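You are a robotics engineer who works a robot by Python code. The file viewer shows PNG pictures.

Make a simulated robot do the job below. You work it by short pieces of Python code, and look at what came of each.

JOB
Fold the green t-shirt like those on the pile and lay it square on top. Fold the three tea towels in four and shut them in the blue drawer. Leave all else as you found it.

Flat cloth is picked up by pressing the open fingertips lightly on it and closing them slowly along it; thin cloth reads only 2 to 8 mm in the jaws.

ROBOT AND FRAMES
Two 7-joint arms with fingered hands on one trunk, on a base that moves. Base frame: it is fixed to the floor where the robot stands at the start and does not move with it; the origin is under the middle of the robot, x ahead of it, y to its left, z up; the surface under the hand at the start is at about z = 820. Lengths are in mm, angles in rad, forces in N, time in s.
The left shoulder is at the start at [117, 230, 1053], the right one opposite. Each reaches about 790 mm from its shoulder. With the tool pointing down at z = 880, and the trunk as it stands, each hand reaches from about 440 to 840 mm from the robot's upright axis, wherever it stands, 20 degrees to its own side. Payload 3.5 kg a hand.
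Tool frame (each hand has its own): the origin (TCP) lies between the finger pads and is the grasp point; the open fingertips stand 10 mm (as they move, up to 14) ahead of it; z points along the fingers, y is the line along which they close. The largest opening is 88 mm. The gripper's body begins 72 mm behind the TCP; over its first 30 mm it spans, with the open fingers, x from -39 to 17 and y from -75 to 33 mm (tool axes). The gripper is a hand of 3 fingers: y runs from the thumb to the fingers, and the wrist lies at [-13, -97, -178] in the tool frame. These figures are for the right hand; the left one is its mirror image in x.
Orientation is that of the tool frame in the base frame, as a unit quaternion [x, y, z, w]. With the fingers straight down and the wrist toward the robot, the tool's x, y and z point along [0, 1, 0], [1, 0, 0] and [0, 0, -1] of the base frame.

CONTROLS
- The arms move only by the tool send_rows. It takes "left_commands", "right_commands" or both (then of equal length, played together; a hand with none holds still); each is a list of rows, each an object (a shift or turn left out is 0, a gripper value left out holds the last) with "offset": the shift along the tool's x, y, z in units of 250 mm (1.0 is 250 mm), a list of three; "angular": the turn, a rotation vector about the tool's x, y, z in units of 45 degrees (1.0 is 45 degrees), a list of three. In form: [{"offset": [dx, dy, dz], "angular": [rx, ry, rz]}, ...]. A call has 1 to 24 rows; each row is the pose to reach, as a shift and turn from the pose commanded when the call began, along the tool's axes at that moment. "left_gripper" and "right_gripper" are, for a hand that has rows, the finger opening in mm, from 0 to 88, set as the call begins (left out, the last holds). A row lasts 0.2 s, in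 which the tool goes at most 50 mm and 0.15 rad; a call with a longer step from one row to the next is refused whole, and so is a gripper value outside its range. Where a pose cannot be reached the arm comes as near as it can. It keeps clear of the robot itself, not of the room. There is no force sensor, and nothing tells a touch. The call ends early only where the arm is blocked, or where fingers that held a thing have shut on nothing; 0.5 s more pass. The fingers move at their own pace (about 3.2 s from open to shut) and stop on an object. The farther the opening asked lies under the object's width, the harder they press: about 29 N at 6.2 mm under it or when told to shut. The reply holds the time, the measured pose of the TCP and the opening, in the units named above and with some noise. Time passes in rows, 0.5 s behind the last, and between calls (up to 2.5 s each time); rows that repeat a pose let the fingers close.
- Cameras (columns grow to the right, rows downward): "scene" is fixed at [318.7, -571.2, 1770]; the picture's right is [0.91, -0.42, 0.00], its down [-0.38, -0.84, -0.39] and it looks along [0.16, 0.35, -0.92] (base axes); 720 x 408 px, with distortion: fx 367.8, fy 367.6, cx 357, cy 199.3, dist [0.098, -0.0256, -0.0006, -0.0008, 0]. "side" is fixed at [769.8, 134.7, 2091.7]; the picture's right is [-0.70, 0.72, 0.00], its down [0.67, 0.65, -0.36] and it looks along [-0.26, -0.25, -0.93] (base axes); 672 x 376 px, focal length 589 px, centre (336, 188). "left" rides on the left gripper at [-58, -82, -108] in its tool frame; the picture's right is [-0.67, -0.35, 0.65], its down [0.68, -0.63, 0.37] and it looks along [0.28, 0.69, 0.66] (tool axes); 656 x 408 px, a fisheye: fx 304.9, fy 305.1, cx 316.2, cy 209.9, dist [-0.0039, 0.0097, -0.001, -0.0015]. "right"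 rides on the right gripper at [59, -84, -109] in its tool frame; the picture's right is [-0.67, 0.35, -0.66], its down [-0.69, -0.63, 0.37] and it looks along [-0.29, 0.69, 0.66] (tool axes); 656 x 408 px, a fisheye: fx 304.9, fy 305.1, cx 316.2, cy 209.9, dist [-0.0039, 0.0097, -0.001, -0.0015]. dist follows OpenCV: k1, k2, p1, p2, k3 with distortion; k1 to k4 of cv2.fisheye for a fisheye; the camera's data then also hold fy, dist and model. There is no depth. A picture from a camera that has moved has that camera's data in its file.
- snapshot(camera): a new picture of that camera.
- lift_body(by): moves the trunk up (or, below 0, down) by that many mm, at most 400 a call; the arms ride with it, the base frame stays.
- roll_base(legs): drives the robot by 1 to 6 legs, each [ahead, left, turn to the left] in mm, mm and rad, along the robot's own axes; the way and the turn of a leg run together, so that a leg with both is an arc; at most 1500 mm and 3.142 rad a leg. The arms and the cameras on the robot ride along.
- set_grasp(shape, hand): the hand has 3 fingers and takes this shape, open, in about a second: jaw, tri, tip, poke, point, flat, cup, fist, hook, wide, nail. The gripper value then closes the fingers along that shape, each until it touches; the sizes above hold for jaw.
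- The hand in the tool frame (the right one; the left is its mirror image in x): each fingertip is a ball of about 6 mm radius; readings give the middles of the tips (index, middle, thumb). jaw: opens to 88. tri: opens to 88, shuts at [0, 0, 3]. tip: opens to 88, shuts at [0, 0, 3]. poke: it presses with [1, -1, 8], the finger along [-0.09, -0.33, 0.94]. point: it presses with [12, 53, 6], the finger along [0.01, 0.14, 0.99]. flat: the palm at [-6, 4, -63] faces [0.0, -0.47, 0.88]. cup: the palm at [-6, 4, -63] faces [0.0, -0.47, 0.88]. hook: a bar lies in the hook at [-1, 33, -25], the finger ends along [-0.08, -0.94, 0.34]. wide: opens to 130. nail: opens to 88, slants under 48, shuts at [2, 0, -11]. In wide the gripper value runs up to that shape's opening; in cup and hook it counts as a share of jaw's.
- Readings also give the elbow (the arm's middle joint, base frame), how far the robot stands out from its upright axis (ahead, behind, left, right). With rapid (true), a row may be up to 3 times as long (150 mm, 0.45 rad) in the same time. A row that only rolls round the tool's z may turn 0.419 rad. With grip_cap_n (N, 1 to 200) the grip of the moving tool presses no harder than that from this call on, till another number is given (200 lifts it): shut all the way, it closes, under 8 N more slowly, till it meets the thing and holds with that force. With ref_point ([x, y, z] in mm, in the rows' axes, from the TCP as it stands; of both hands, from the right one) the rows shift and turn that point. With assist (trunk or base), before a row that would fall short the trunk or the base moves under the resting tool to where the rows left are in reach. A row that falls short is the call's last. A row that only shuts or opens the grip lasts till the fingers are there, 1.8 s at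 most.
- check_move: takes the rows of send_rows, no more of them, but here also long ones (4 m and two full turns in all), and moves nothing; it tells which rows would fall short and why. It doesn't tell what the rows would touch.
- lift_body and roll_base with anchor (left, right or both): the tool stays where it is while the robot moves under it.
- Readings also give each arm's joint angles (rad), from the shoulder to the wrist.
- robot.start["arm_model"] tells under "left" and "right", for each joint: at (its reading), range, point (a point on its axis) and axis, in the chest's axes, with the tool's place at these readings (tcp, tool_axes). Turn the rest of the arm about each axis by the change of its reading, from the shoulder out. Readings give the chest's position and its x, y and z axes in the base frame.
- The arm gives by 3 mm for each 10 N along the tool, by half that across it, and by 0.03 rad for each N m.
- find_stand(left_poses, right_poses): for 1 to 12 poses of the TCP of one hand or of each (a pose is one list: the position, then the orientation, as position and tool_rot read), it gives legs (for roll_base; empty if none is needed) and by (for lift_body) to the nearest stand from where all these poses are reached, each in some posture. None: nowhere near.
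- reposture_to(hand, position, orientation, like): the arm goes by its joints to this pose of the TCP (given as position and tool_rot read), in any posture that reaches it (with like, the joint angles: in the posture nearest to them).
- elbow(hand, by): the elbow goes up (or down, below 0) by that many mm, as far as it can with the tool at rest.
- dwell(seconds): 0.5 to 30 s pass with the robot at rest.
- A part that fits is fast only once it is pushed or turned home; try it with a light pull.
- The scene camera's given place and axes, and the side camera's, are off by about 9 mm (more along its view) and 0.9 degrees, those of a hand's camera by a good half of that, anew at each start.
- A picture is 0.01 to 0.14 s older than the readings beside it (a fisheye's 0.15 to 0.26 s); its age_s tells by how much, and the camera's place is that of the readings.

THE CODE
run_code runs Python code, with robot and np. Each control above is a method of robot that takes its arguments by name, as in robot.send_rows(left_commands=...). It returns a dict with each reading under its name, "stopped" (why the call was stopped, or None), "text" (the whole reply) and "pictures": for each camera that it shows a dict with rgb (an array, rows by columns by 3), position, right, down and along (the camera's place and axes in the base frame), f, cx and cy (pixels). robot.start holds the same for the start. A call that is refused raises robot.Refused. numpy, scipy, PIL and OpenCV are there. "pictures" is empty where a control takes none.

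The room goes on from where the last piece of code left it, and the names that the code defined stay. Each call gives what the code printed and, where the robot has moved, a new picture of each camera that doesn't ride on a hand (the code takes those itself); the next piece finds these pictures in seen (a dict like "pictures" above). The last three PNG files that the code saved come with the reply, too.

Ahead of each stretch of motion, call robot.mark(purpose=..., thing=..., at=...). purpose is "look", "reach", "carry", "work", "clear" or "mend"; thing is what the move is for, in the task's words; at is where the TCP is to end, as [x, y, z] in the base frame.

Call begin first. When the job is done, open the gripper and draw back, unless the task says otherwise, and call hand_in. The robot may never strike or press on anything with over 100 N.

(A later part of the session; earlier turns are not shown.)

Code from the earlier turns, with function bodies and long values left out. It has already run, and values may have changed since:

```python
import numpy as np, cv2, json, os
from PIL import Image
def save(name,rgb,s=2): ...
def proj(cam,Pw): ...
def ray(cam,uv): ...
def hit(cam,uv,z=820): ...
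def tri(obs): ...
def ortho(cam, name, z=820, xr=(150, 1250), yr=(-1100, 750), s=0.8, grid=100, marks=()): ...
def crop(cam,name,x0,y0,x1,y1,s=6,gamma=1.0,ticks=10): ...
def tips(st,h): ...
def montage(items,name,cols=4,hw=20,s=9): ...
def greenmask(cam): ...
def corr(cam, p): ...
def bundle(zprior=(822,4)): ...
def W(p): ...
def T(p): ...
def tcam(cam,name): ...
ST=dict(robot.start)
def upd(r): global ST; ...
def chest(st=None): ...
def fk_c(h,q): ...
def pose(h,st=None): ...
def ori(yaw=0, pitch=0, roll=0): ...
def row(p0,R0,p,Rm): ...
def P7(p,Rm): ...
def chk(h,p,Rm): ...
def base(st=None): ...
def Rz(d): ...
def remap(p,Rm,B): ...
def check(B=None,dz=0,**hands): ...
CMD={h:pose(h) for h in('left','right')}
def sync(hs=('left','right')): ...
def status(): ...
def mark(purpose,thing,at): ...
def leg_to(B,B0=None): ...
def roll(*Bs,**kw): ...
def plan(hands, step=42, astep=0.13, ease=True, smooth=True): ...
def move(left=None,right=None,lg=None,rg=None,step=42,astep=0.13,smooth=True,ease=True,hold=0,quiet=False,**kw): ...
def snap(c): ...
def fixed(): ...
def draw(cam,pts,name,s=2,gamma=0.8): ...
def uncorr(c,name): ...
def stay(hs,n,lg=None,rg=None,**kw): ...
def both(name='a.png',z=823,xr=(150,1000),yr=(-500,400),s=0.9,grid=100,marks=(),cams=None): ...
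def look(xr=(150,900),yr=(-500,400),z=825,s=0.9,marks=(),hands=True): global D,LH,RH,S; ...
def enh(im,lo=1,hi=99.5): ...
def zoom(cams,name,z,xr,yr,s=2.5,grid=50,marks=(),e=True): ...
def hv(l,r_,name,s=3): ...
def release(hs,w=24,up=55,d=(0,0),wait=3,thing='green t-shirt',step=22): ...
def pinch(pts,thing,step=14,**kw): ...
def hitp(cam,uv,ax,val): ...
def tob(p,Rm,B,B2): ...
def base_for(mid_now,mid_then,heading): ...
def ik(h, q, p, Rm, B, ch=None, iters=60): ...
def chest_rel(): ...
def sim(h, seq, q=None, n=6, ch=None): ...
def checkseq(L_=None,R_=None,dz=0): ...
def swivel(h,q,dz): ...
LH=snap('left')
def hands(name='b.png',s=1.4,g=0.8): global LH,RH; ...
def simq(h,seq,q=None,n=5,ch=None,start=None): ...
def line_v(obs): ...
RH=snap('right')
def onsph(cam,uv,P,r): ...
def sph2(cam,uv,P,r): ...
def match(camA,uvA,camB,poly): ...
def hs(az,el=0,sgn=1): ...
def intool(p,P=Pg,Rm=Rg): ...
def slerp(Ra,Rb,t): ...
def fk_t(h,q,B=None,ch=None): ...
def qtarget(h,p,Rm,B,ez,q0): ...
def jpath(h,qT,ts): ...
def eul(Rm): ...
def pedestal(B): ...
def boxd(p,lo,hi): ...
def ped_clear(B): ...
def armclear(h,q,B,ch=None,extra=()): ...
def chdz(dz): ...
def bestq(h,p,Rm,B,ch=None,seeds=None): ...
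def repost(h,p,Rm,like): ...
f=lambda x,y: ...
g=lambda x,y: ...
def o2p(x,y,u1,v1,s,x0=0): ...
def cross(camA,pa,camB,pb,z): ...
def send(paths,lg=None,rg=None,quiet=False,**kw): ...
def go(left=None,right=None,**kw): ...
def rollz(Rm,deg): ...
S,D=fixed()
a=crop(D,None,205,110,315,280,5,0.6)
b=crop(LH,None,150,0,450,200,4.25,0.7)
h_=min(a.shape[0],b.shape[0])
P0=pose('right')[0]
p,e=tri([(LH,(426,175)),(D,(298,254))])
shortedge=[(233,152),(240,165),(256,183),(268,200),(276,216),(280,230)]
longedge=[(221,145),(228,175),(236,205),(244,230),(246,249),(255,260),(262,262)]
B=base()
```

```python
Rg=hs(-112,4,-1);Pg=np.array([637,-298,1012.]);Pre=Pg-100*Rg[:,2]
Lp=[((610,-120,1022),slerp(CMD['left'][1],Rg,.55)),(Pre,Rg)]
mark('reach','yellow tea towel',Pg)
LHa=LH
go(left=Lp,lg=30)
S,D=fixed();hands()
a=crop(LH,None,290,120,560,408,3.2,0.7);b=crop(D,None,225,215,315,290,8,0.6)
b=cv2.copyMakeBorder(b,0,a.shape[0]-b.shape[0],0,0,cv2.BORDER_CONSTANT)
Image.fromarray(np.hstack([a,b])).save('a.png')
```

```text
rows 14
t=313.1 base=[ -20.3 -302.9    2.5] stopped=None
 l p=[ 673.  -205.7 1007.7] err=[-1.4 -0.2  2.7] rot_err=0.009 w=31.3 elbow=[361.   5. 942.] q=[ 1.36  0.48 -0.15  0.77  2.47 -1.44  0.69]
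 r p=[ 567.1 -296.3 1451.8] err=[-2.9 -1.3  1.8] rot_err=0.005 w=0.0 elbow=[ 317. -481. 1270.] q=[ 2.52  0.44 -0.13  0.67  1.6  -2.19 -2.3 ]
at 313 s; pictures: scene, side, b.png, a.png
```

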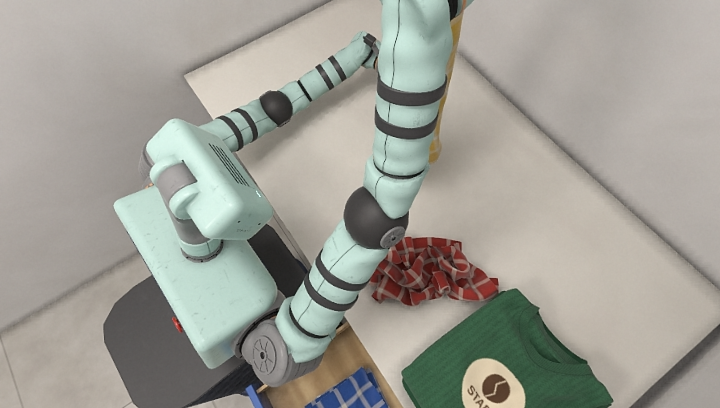

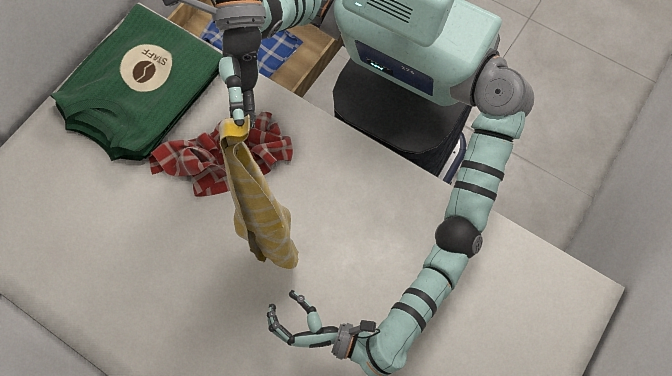

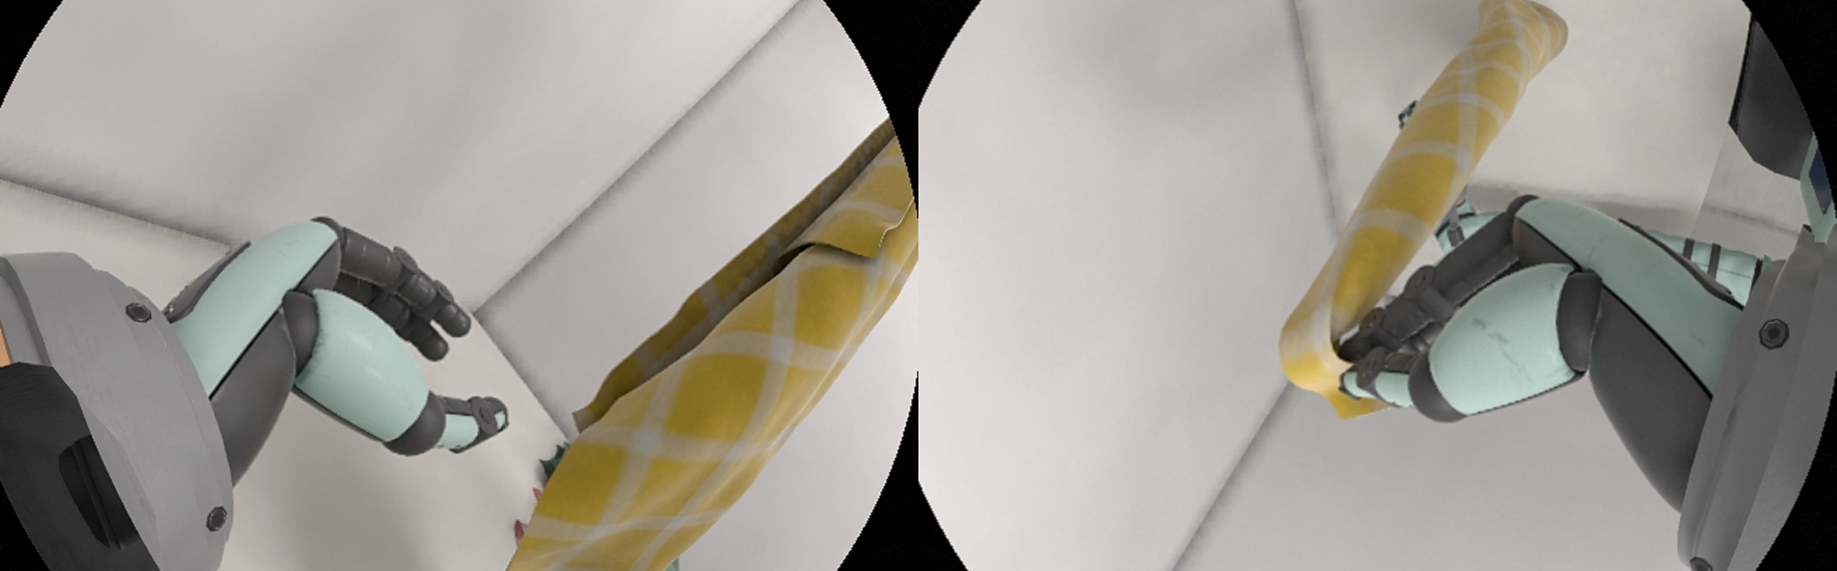

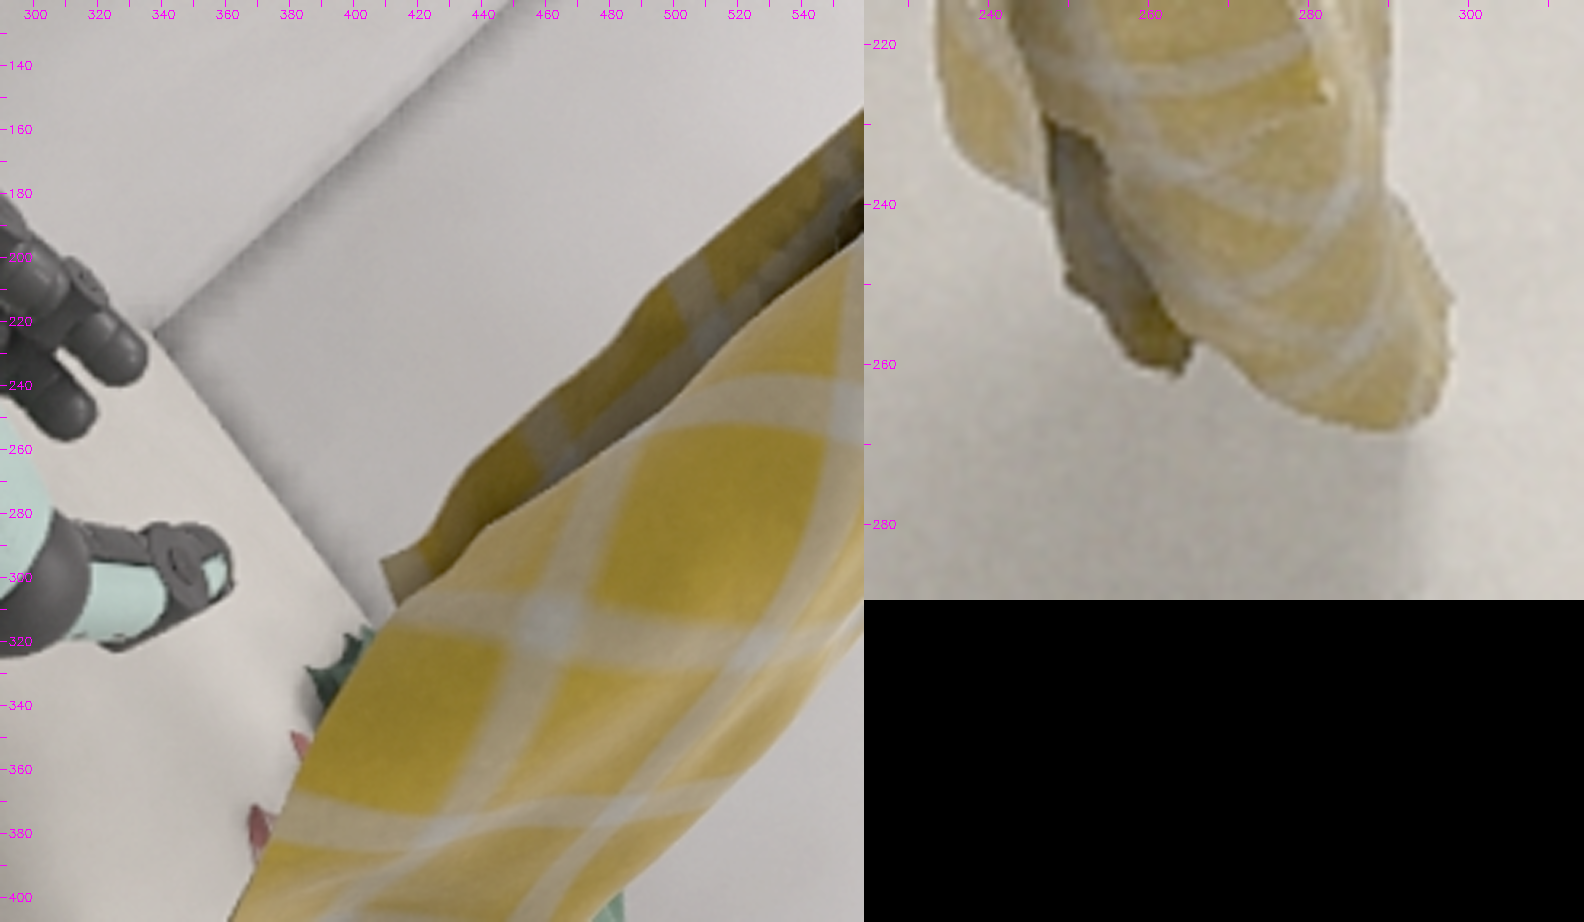

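```python
S,D=fixed();hands()
def intool(p,P=None,Rm=None): return ((Rg if Rm is None else Rm).T@(np.asarray(p)-(Pg if P is None else P))).round(0)
a=crop(LH,None,380,180,520,360,5,0.6);b=crop(D,None,230,220,290,280,15,0.55)
Image.fromarray(np.hstack([a,b])).save('a.png')
p,e=tri([(LH,(408.5,295)),(D,(264,261.5))]);print('corner',p.round(0),np.round(e,1),intool(p),np.linalg.norm(p-P0))
le=[(247,230),(249.5,249),(254,253),(257,259),(264,261.5)]
for uv in [(420,289),(435,266),(452,252),(492,210)]:
    m=match(LH,uv,D,le);print('long',uv,m,intool(m[1]))
fe=[(254,232),(256,243),(262,252),(268,257),(275,263),(288,268)]
for uv in [(490,248),(442,284),(415,308),(395,337),(378,372)]:
    m=match(LH,uv,D,fe);print('main',uv,m,intool(m[1]))
```

```text
corner [ 634. -276. 1017.] [2.1 2.1] [ -6. -11. -19.] 440.2408304764688
long (420, 289) (0.0, array([ 634., -291., 1023.]), array([256., 257.])) [-11.  -5.  -5.]
long (435, 266) (0.9, array([ 639., -283., 1043.]), array([257., 259.])) [-32.  -4. -12.]
long (452, 252) (0.0, array([ 640., -277., 1059.]), array([258., 259.])) [-48.  -5. -17.]
long (492, 210) (0.0, array([ 642., -257., 1095.]), array([264., 262.])) [-86. -11. -34.]
main (490, 248) (0.0, array([ 627., -226., 1076.]), array([285., 267.])) [-68. -36. -58.]
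main (442, 284) (1.0, array([ 627., -252., 1042.]), array([275., 263.])) [-33. -27. -37.]
main (415, 308) (1.8, array([ 625., -257., 1019.]), array([275., 263.])) [ -9. -26. -33.]
main (395, 337) (0.0, array([ 617., -281.,  989.]), array([268., 257.])) [ 22. -25. -10.]
main (378, 372) (0.0, array([ 592., -339.,  935.]), array([255., 238.])) [ 81. -26.  49.]
at 313 s; pictures: b.png, a.png
```

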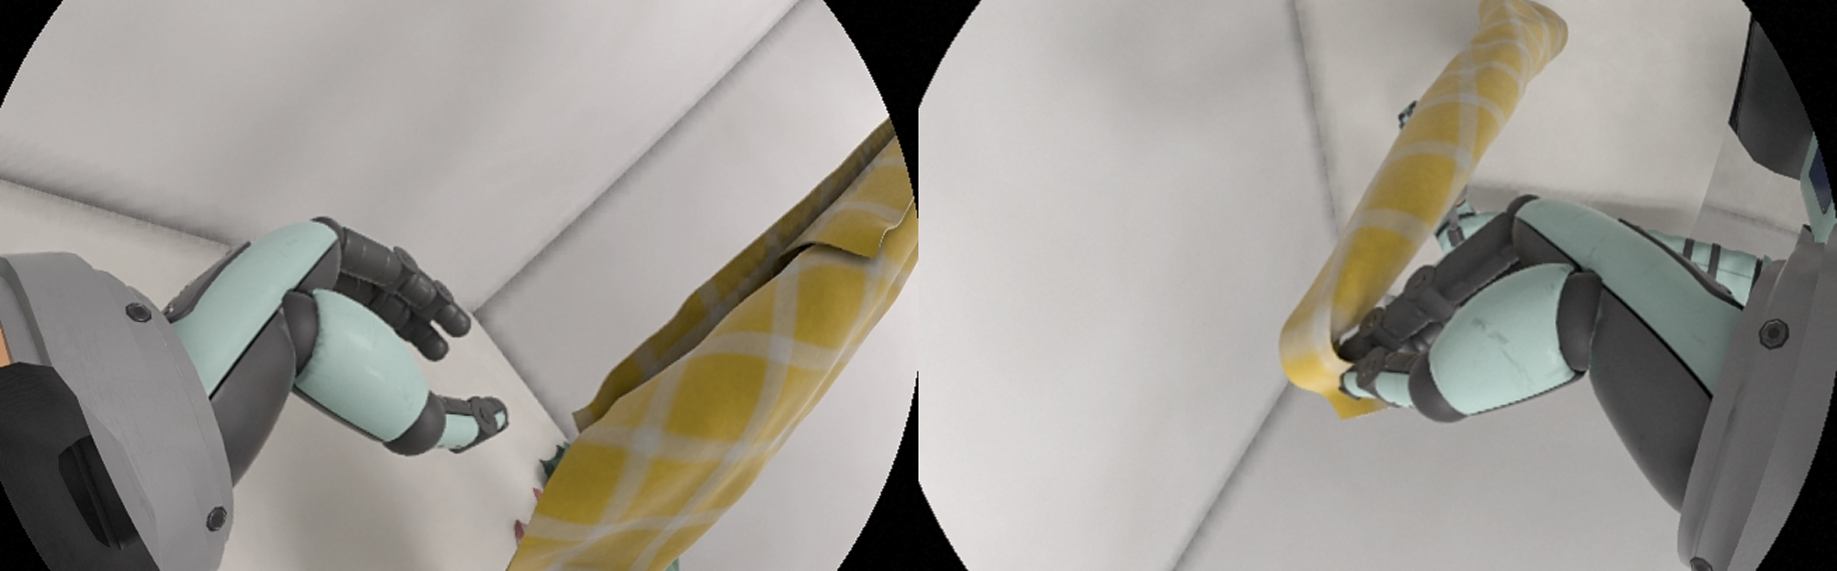

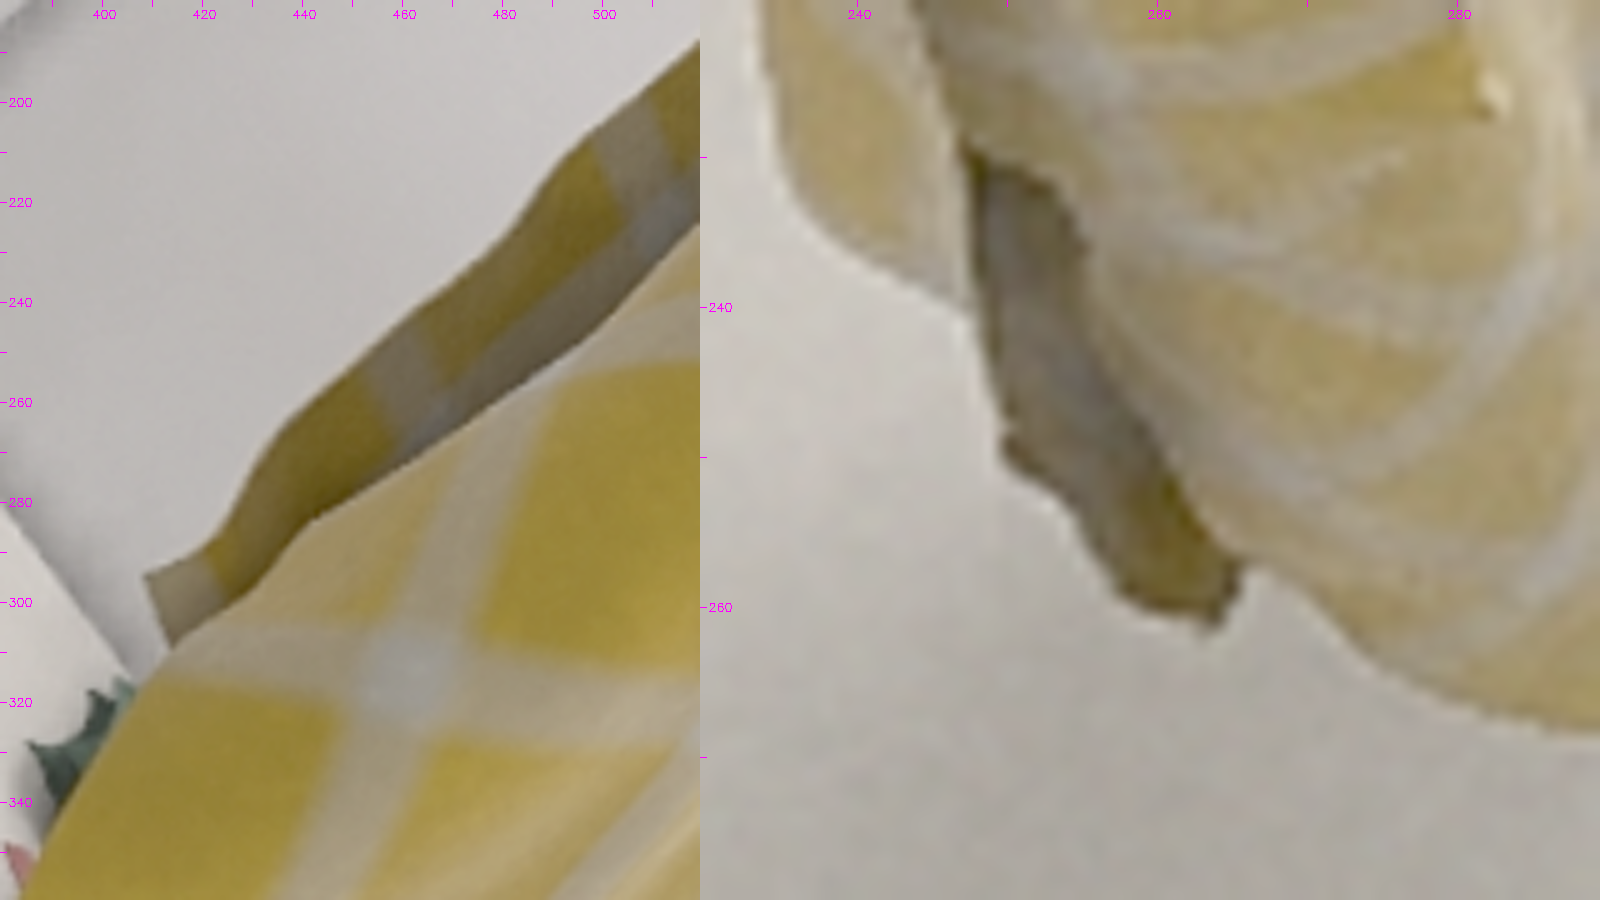

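```python
status()
print(Pg, np.round(Rg,2))
hands()
```

```text
t=313.1 base=[ -20.3 -302.9    2.5] stopped=None
 l p=[ 673.  -205.7 1007.7] err=[-1.4 -0.2  2.7] rot_err=0.009 w=31.3 elbow=[361.   5. 942.] q=[ 1.36  0.48 -0.15  0.77  2.47 -1.44  0.69]
 r p=[ 567.1 -296.3 1451.8] err=[-2.9 -1.3  1.8] rot_err=0.005 w=0.0 elbow=[ 317. -481. 1270.] q=[ 2.52  0.44 -0.13  0.67  1.6  -2.19 -2.3 ]
[ 637. -298. 1012.] [[-0.03  0.93 -0.37]
 [-0.06 -0.37 -0.92]
 [-1.   -0.    0.07]]
at 313 s; pictures: b.png
```

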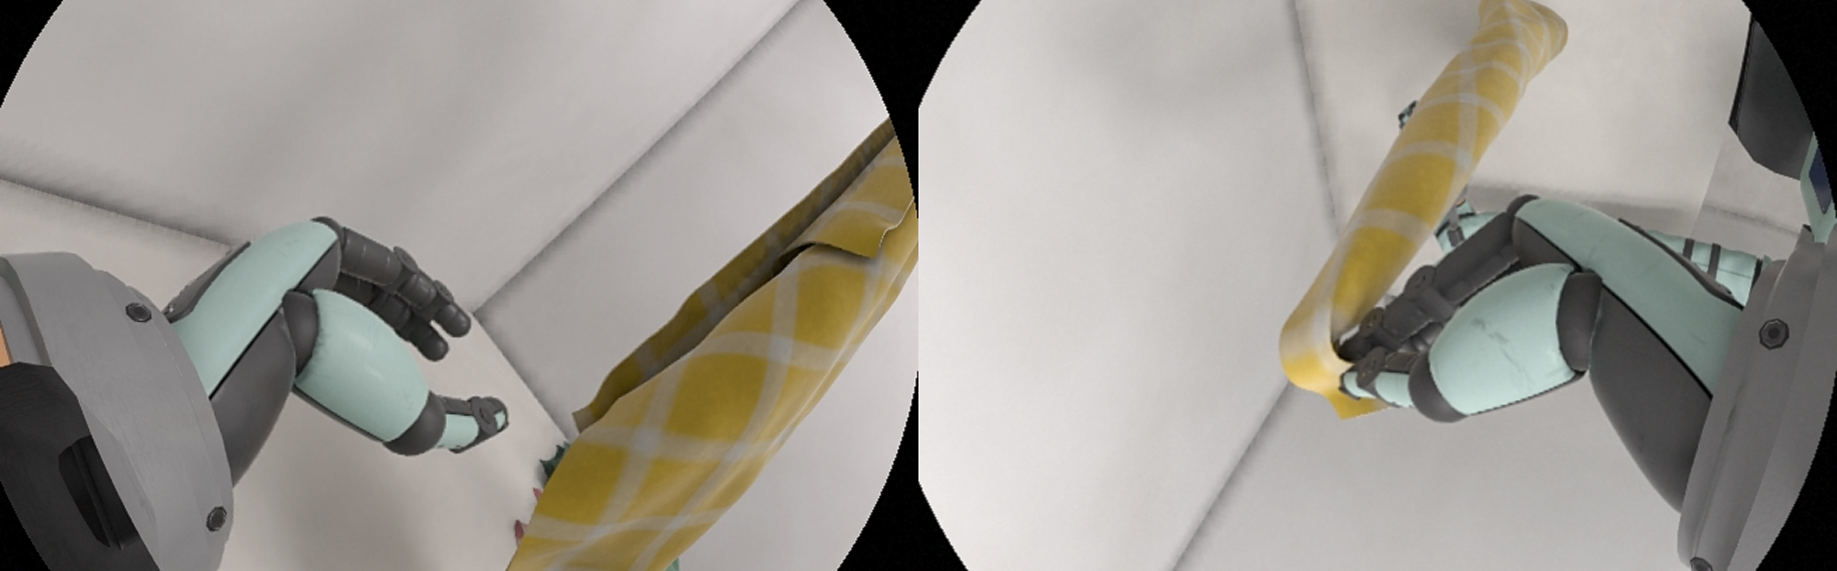

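```python
S,D=fixed()
pts=[(634,-276,1017),(639,-283,1043),(640,-277,1059),(625,-255,1020),(625,-255,1042),(635,-290,1030)]
for c,n in ((S,'S'),(D,'D'),(LH,'L')):
    print(n,[np.round(proj(c,np.array(p,float))).tolist() for p in pts])
Image.fromarray(np.asarray(S['rgb']).astype(np.uint8)).resize((1440,816)).save('s.png')
Image.fromarray(np.asarray(D['rgb']).astype(np.uint8)).resize((1344,752)).save('d.png')
crop(LH,'c.png',280,150,560,408,s=4,gamma=0.7)
```

```text
S [[425.0, 114.0], [431.0, 108.0], [431.0, 102.0], [417.0, 109.0], [418.0, 104.0], [431.0, 115.0]]
D [[263.0, 263.0], [257.0, 259.0], [258.0, 259.0], [275.0, 264.0], [274.0, 261.0], [256.0, 257.0]]
L [[411.0, 297.0], [436.0, 268.0], [452.0, 252.0], [418.0, 310.0], [445.0, 288.0], [426.0, 283.0]]
at 313 s; pictures: s.png, d.png, c.png
```

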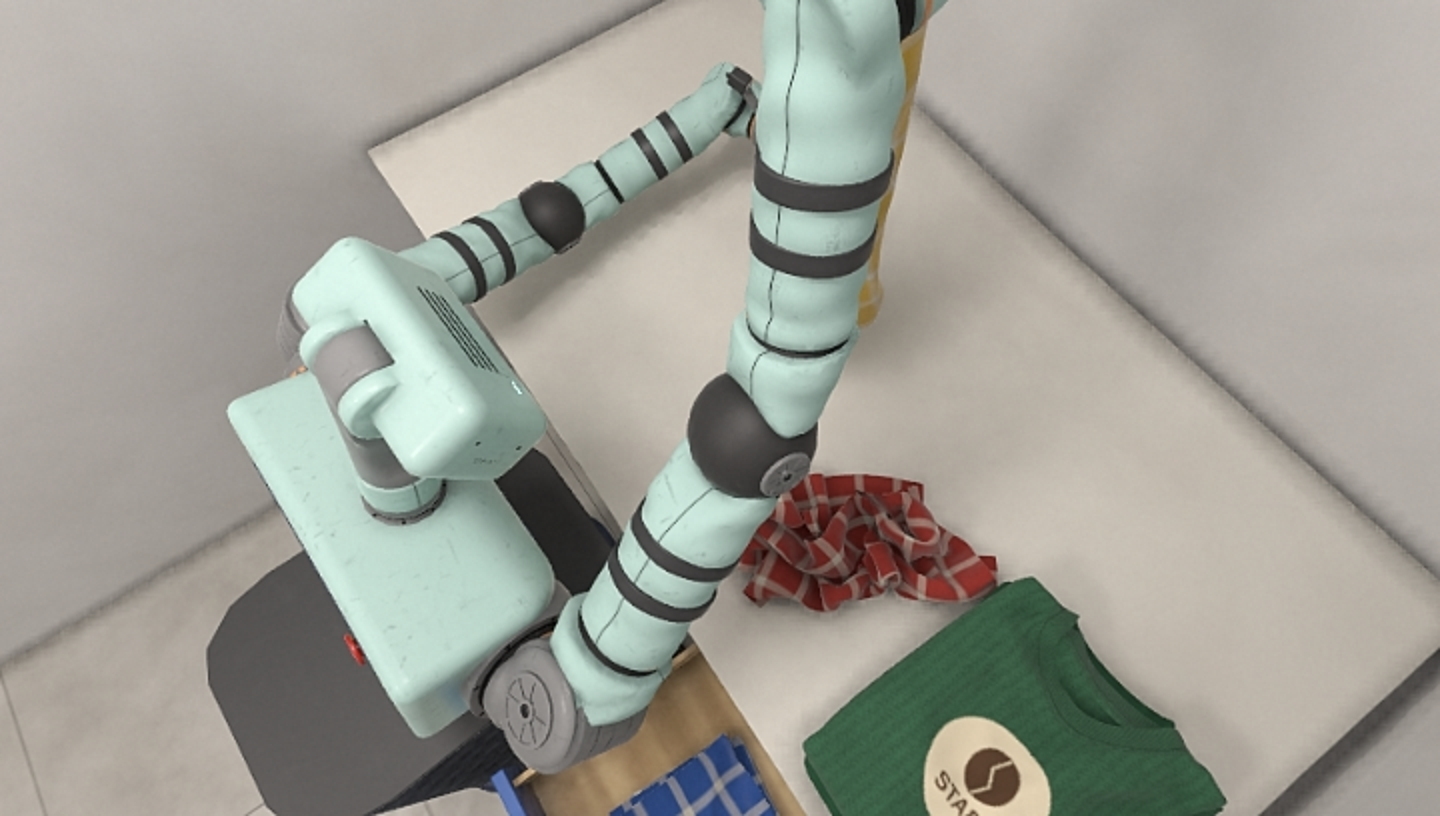

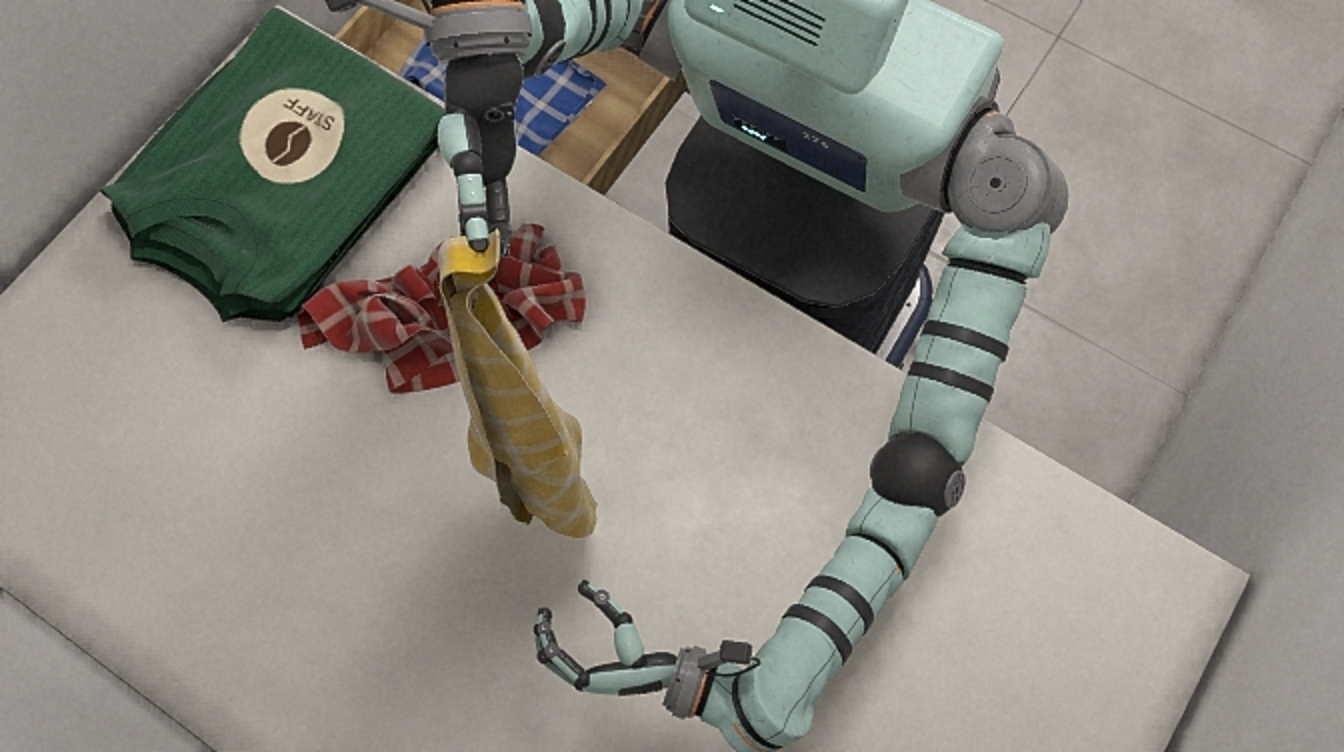

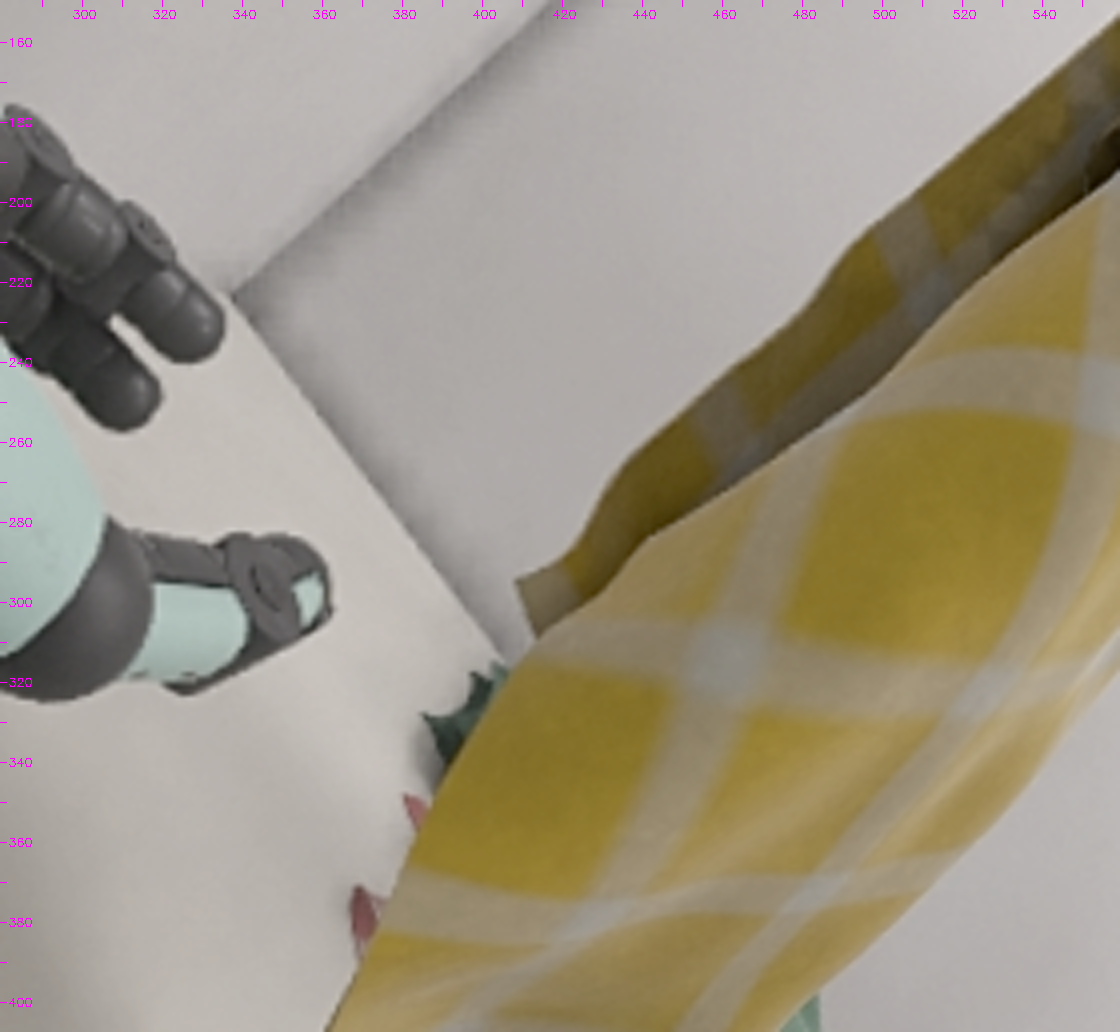

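```python
Ds=[snap('side') for i in range(4)]
Dm=dict(Ds[0]);Dm['rgb']=np.mean([d['rgb'] for d in Ds],0)
crop(Dm,'c.png',215,180,330,330,s=7,gamma=0.8)
print(tips(ST,'left'), ST['left_fingertips'])
tp=np.array([T(p) for p in tips(ST,'left')]);print(tp, proj(D,tp), proj(LH,tp))
```

```text
[[ 719.72358016  -76.48373334 1012.67370749]
 [ 720.9212085   -76.96583412  999.16877265]
 [ 677.53342638  -68.30155034 1007.74493433]] [[-4.7, 20.4, 2.9], [8.8, 21.6, 2.3], [0.0, -22.6, 2.5]]
[[ 690.86016612 -215.78698797 1012.67370749]
 [ 691.94035911 -216.4940367   999.16877265]
 [ 651.08546603 -199.51030441 1007.74493433]] [[272.24219865 306.41290056]
 [272.38472887 307.9104629 ]
 [292.24638648 293.54797749]] [[324.33275433 233.39933302]
 [306.94747573 247.16008839]
 [349.33203172 300.65603099]]
at 313 s; pictures: c.png
```

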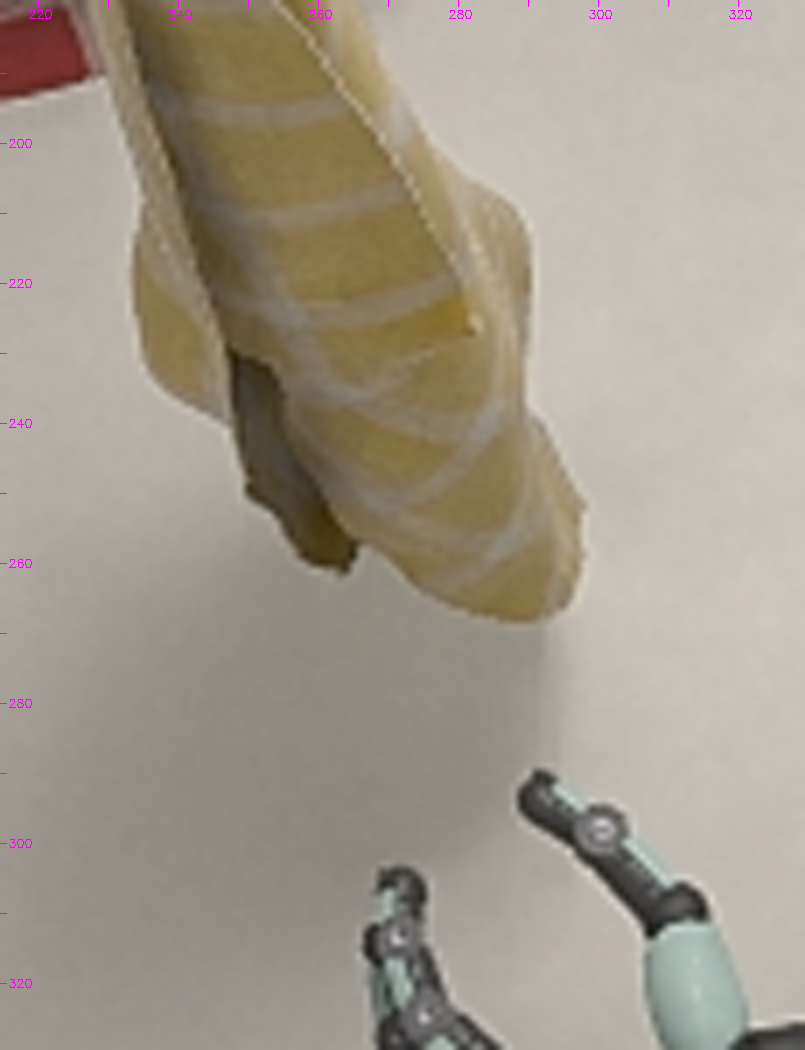

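```python
def fromtool(y,z,zz,P=None,Rm=None):
    Rm=Rg if Rm is None else Rm;P=Pg if P is None else P
    p=P+Rm[:,1]*y+Rm[:,2]*z;p=p.copy();p[2]=zz;return p
p1=fromtool(2,-42,1027);print(p1)
mark('reach','yellow tea towel',(633,-294,1031))
go(left=[(p1,Rg)],lg=22,step=22)
robot.dwell(seconds=0.5) if False else None
hands();S,D=fixed()
a=crop(D,None,215,200,330,330,s=7,gamma=0.8);b=crop(LH,None,250,150,478,378,s=4,gamma=0.7)
Image.fromarray(np.hstack([a,b[:a.shape[0]]])).save('c.png')
```

```text
[ 654.54951867 -259.90235137 1027.        ]
rows 4
t=314.4 base=[ -20.3 -302.9    2.5] stopped=None
 l p=[ 653.  -259.9 1029.2] err=[-1.6 -0.   2.2] rot_err=0.011 w=20.8 elbow=[357.  -2. 925.] q=[ 1.31  0.44 -0.21  1.01  2.34 -1.24  0.78]
 r p=[ 567.3 -296.5 1451.7] err=[-2.7 -1.5  1.7] rot_err=0.005 w=0.0 elbow=[ 317. -481. 1270.] q=[ 2.52  0.44 -0.13  0.67  1.6  -2.19 -2.3 ]
at 314 s; pictures: scene, side, b.png, c.png
```

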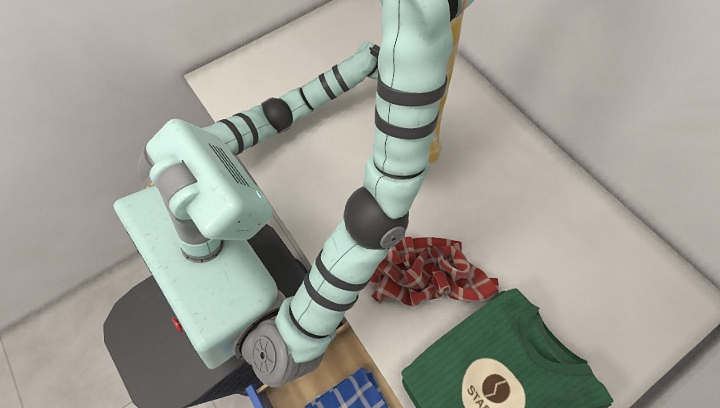

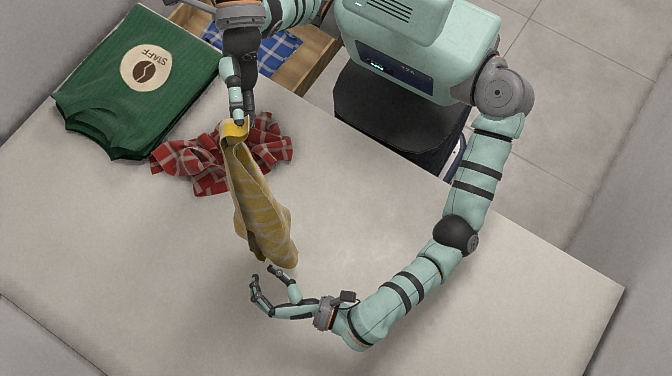

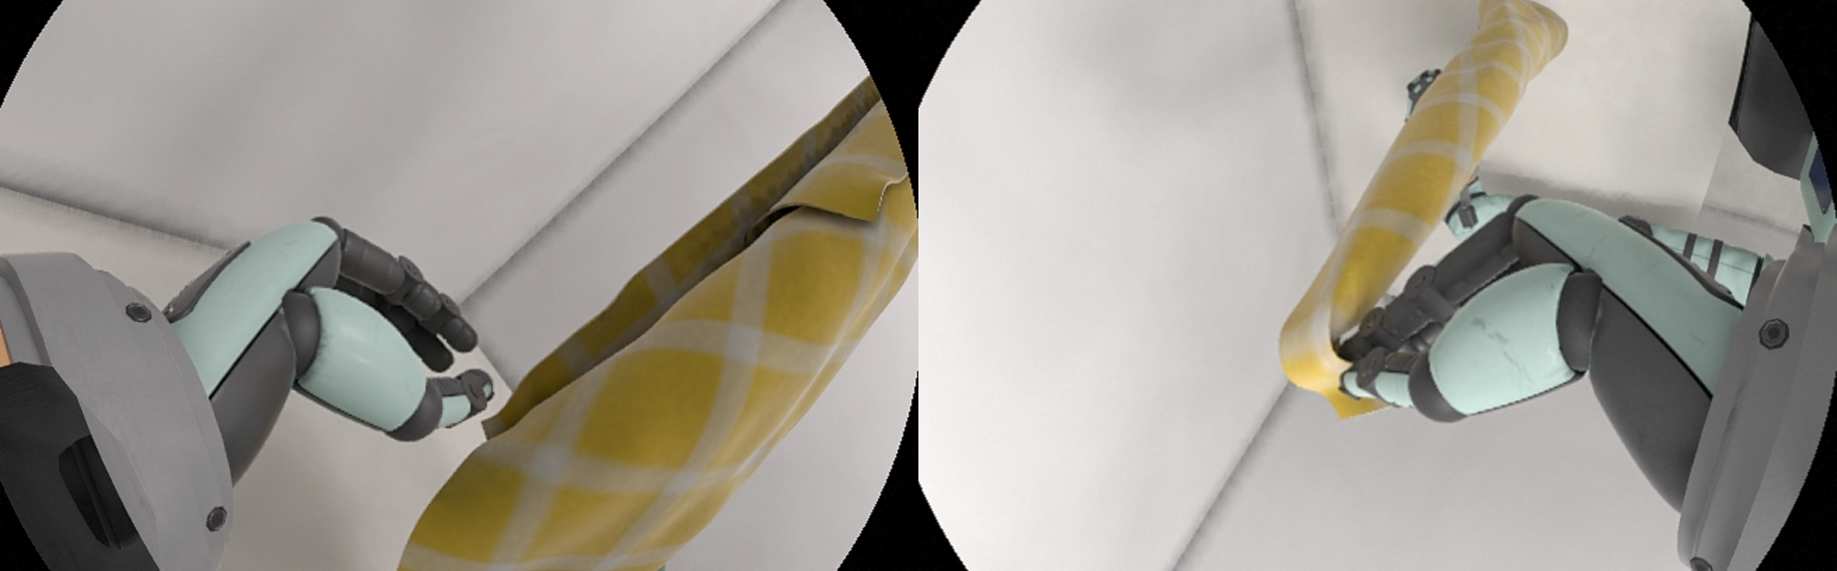

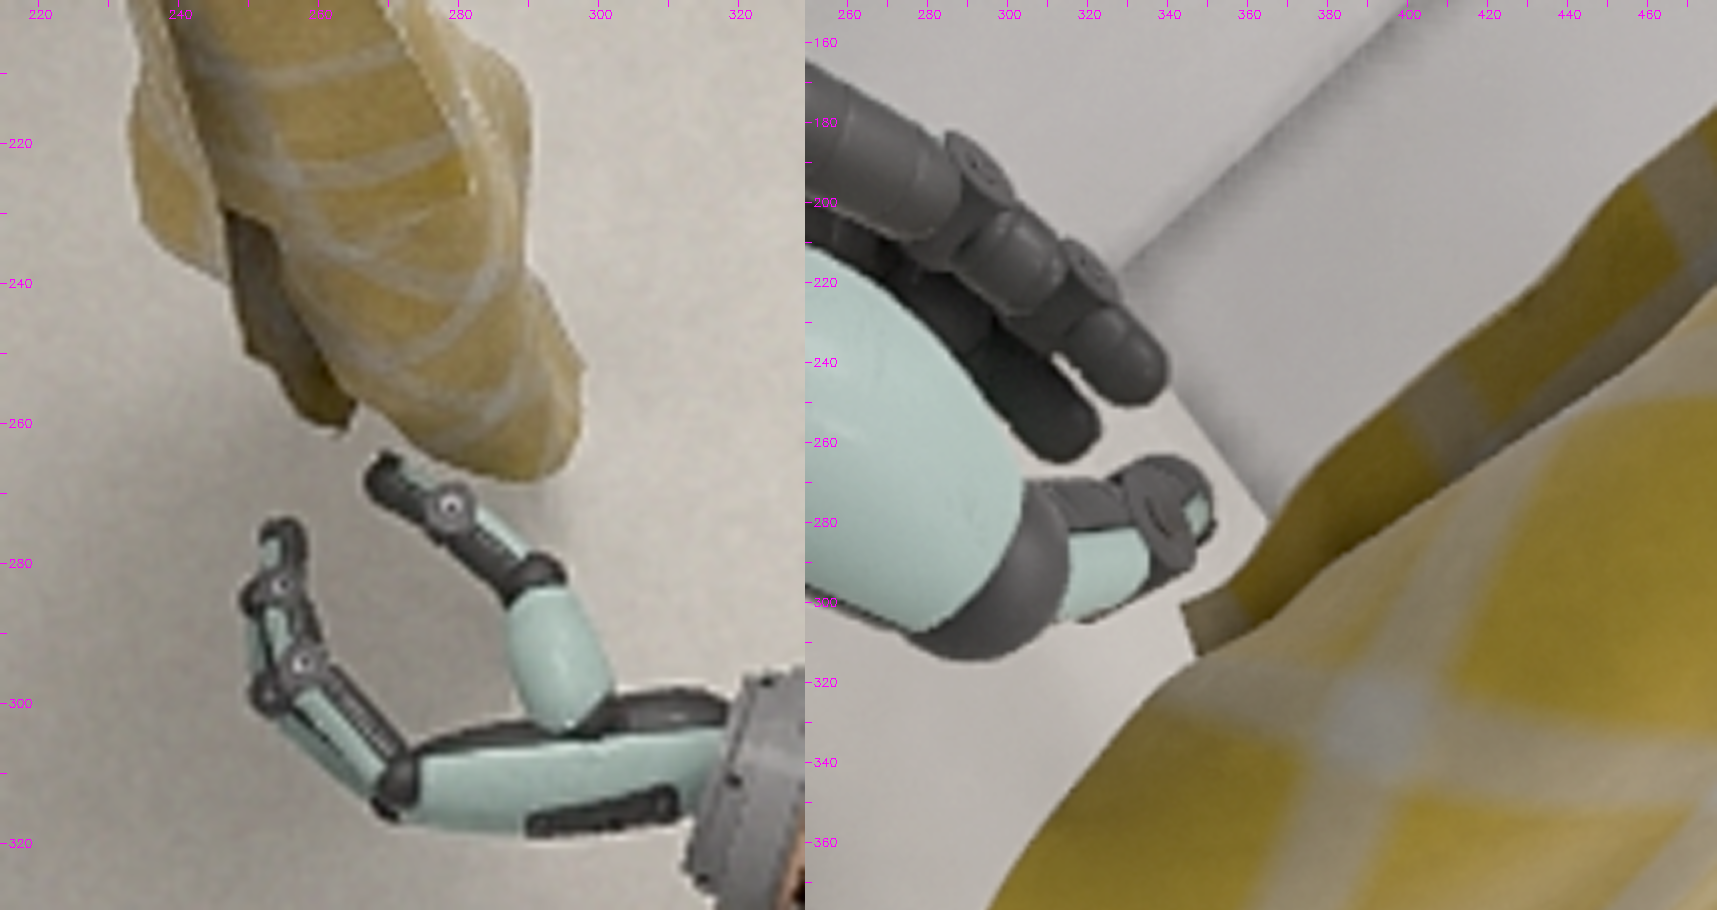

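```python
p,e=tri([(LH,(343.5,301)),(D,(264,261.5))]);print(p,e)
P0,R0=pose('left');print(intool(p,P0,R0), 'r',np.linalg.norm(p-pose('right')[0]))
for uv in [(357,296),(366,280),(377,266),(400,250),(411,240)]:
    e,q,uvd=match(LH,uv,D,[(264,262),(257,259),(254,253),(250,250),(248,240),(246,229)]);print(uv,e,q,uvd,intool(q,P0,R0))
tp=np.array([T(p) for p in tips(ST,'left')]);print(ST['left_fingertips'], proj(D,tp).round(1), proj(LH,tp).round(1))
```

```text
[ 633.65213691 -275.37500854 1018.62195538] [1.6511210587981844, 1.6511210587982774]
[ 12. -12.  21.] r 438.6452575931952
(357, 296) 0.0 [ 635. -291. 1021.] [256. 258.] [10. -5. 35.]
(366, 280) 0.5 [ 636. -271. 1037.] [264. 262.] [ -7. -12.  17.]
(377, 266) 0.7 [ 637. -268. 1047.] [264. 262.] [-17. -12.  15.]
(400, 250) 0.0 [ 639. -283. 1060.] [256. 257.] [-29.  -4.  28.]
(411, 240) 0.0 [ 639. -282. 1068.] [256. 256.] [-37.  -5.  28.]
[[-4.4, 15.8, 4.2], [9.7, 16.4, 3.6], [-0.5, -16.5, 1.5]] [[254.8 276.7]
 [255.5 278.4]
 [270.8 268.4]] [[328.3 240.4]
 [310.2 255.5]
 [343.7 290. ]]
at 314 s; pictures: none, as the robot has not moved
```

```python
Pc=CMD['left'][0].copy()
go(left=[(fromtool(-6,14,1029,Pc),Rg),(fromtool(-6,39,1031,Pc),Rg)],step=14)
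hands();S,D=fixed()
a=crop(D,None,215,200,330,330,s=7,gamma=0.8);b=crop(LH,None,250,150,478,378,s=4,gamma=0.7)
Image.fromarray(np.hstack([a,b[:a.shape[0]]])).save('c.png')
```

```text
rows 4
t=316.3 base=[ -20.3 -302.9    2.5] stopped=None
 l p=[ 632.9 -293.7 1032.7] err=[-1.5  0.1  1.7] rot_err=0.010 w=22.6 elbow=[351.  -6. 911.] q=[ 1.27  0.42 -0.25  1.16  2.24 -1.12  0.84]
 r p=[ 567.2 -296.7 1451.7] err=[-2.8 -1.7  1.7] rot_err=0.005 w=0.0 elbow=[ 317. -481. 1270.] q=[ 2.52  0.44 -0.13  0.67  1.6  -2.19 -2.3 ]
at 317 s; pictures: scene, side, b.png, c.png
```

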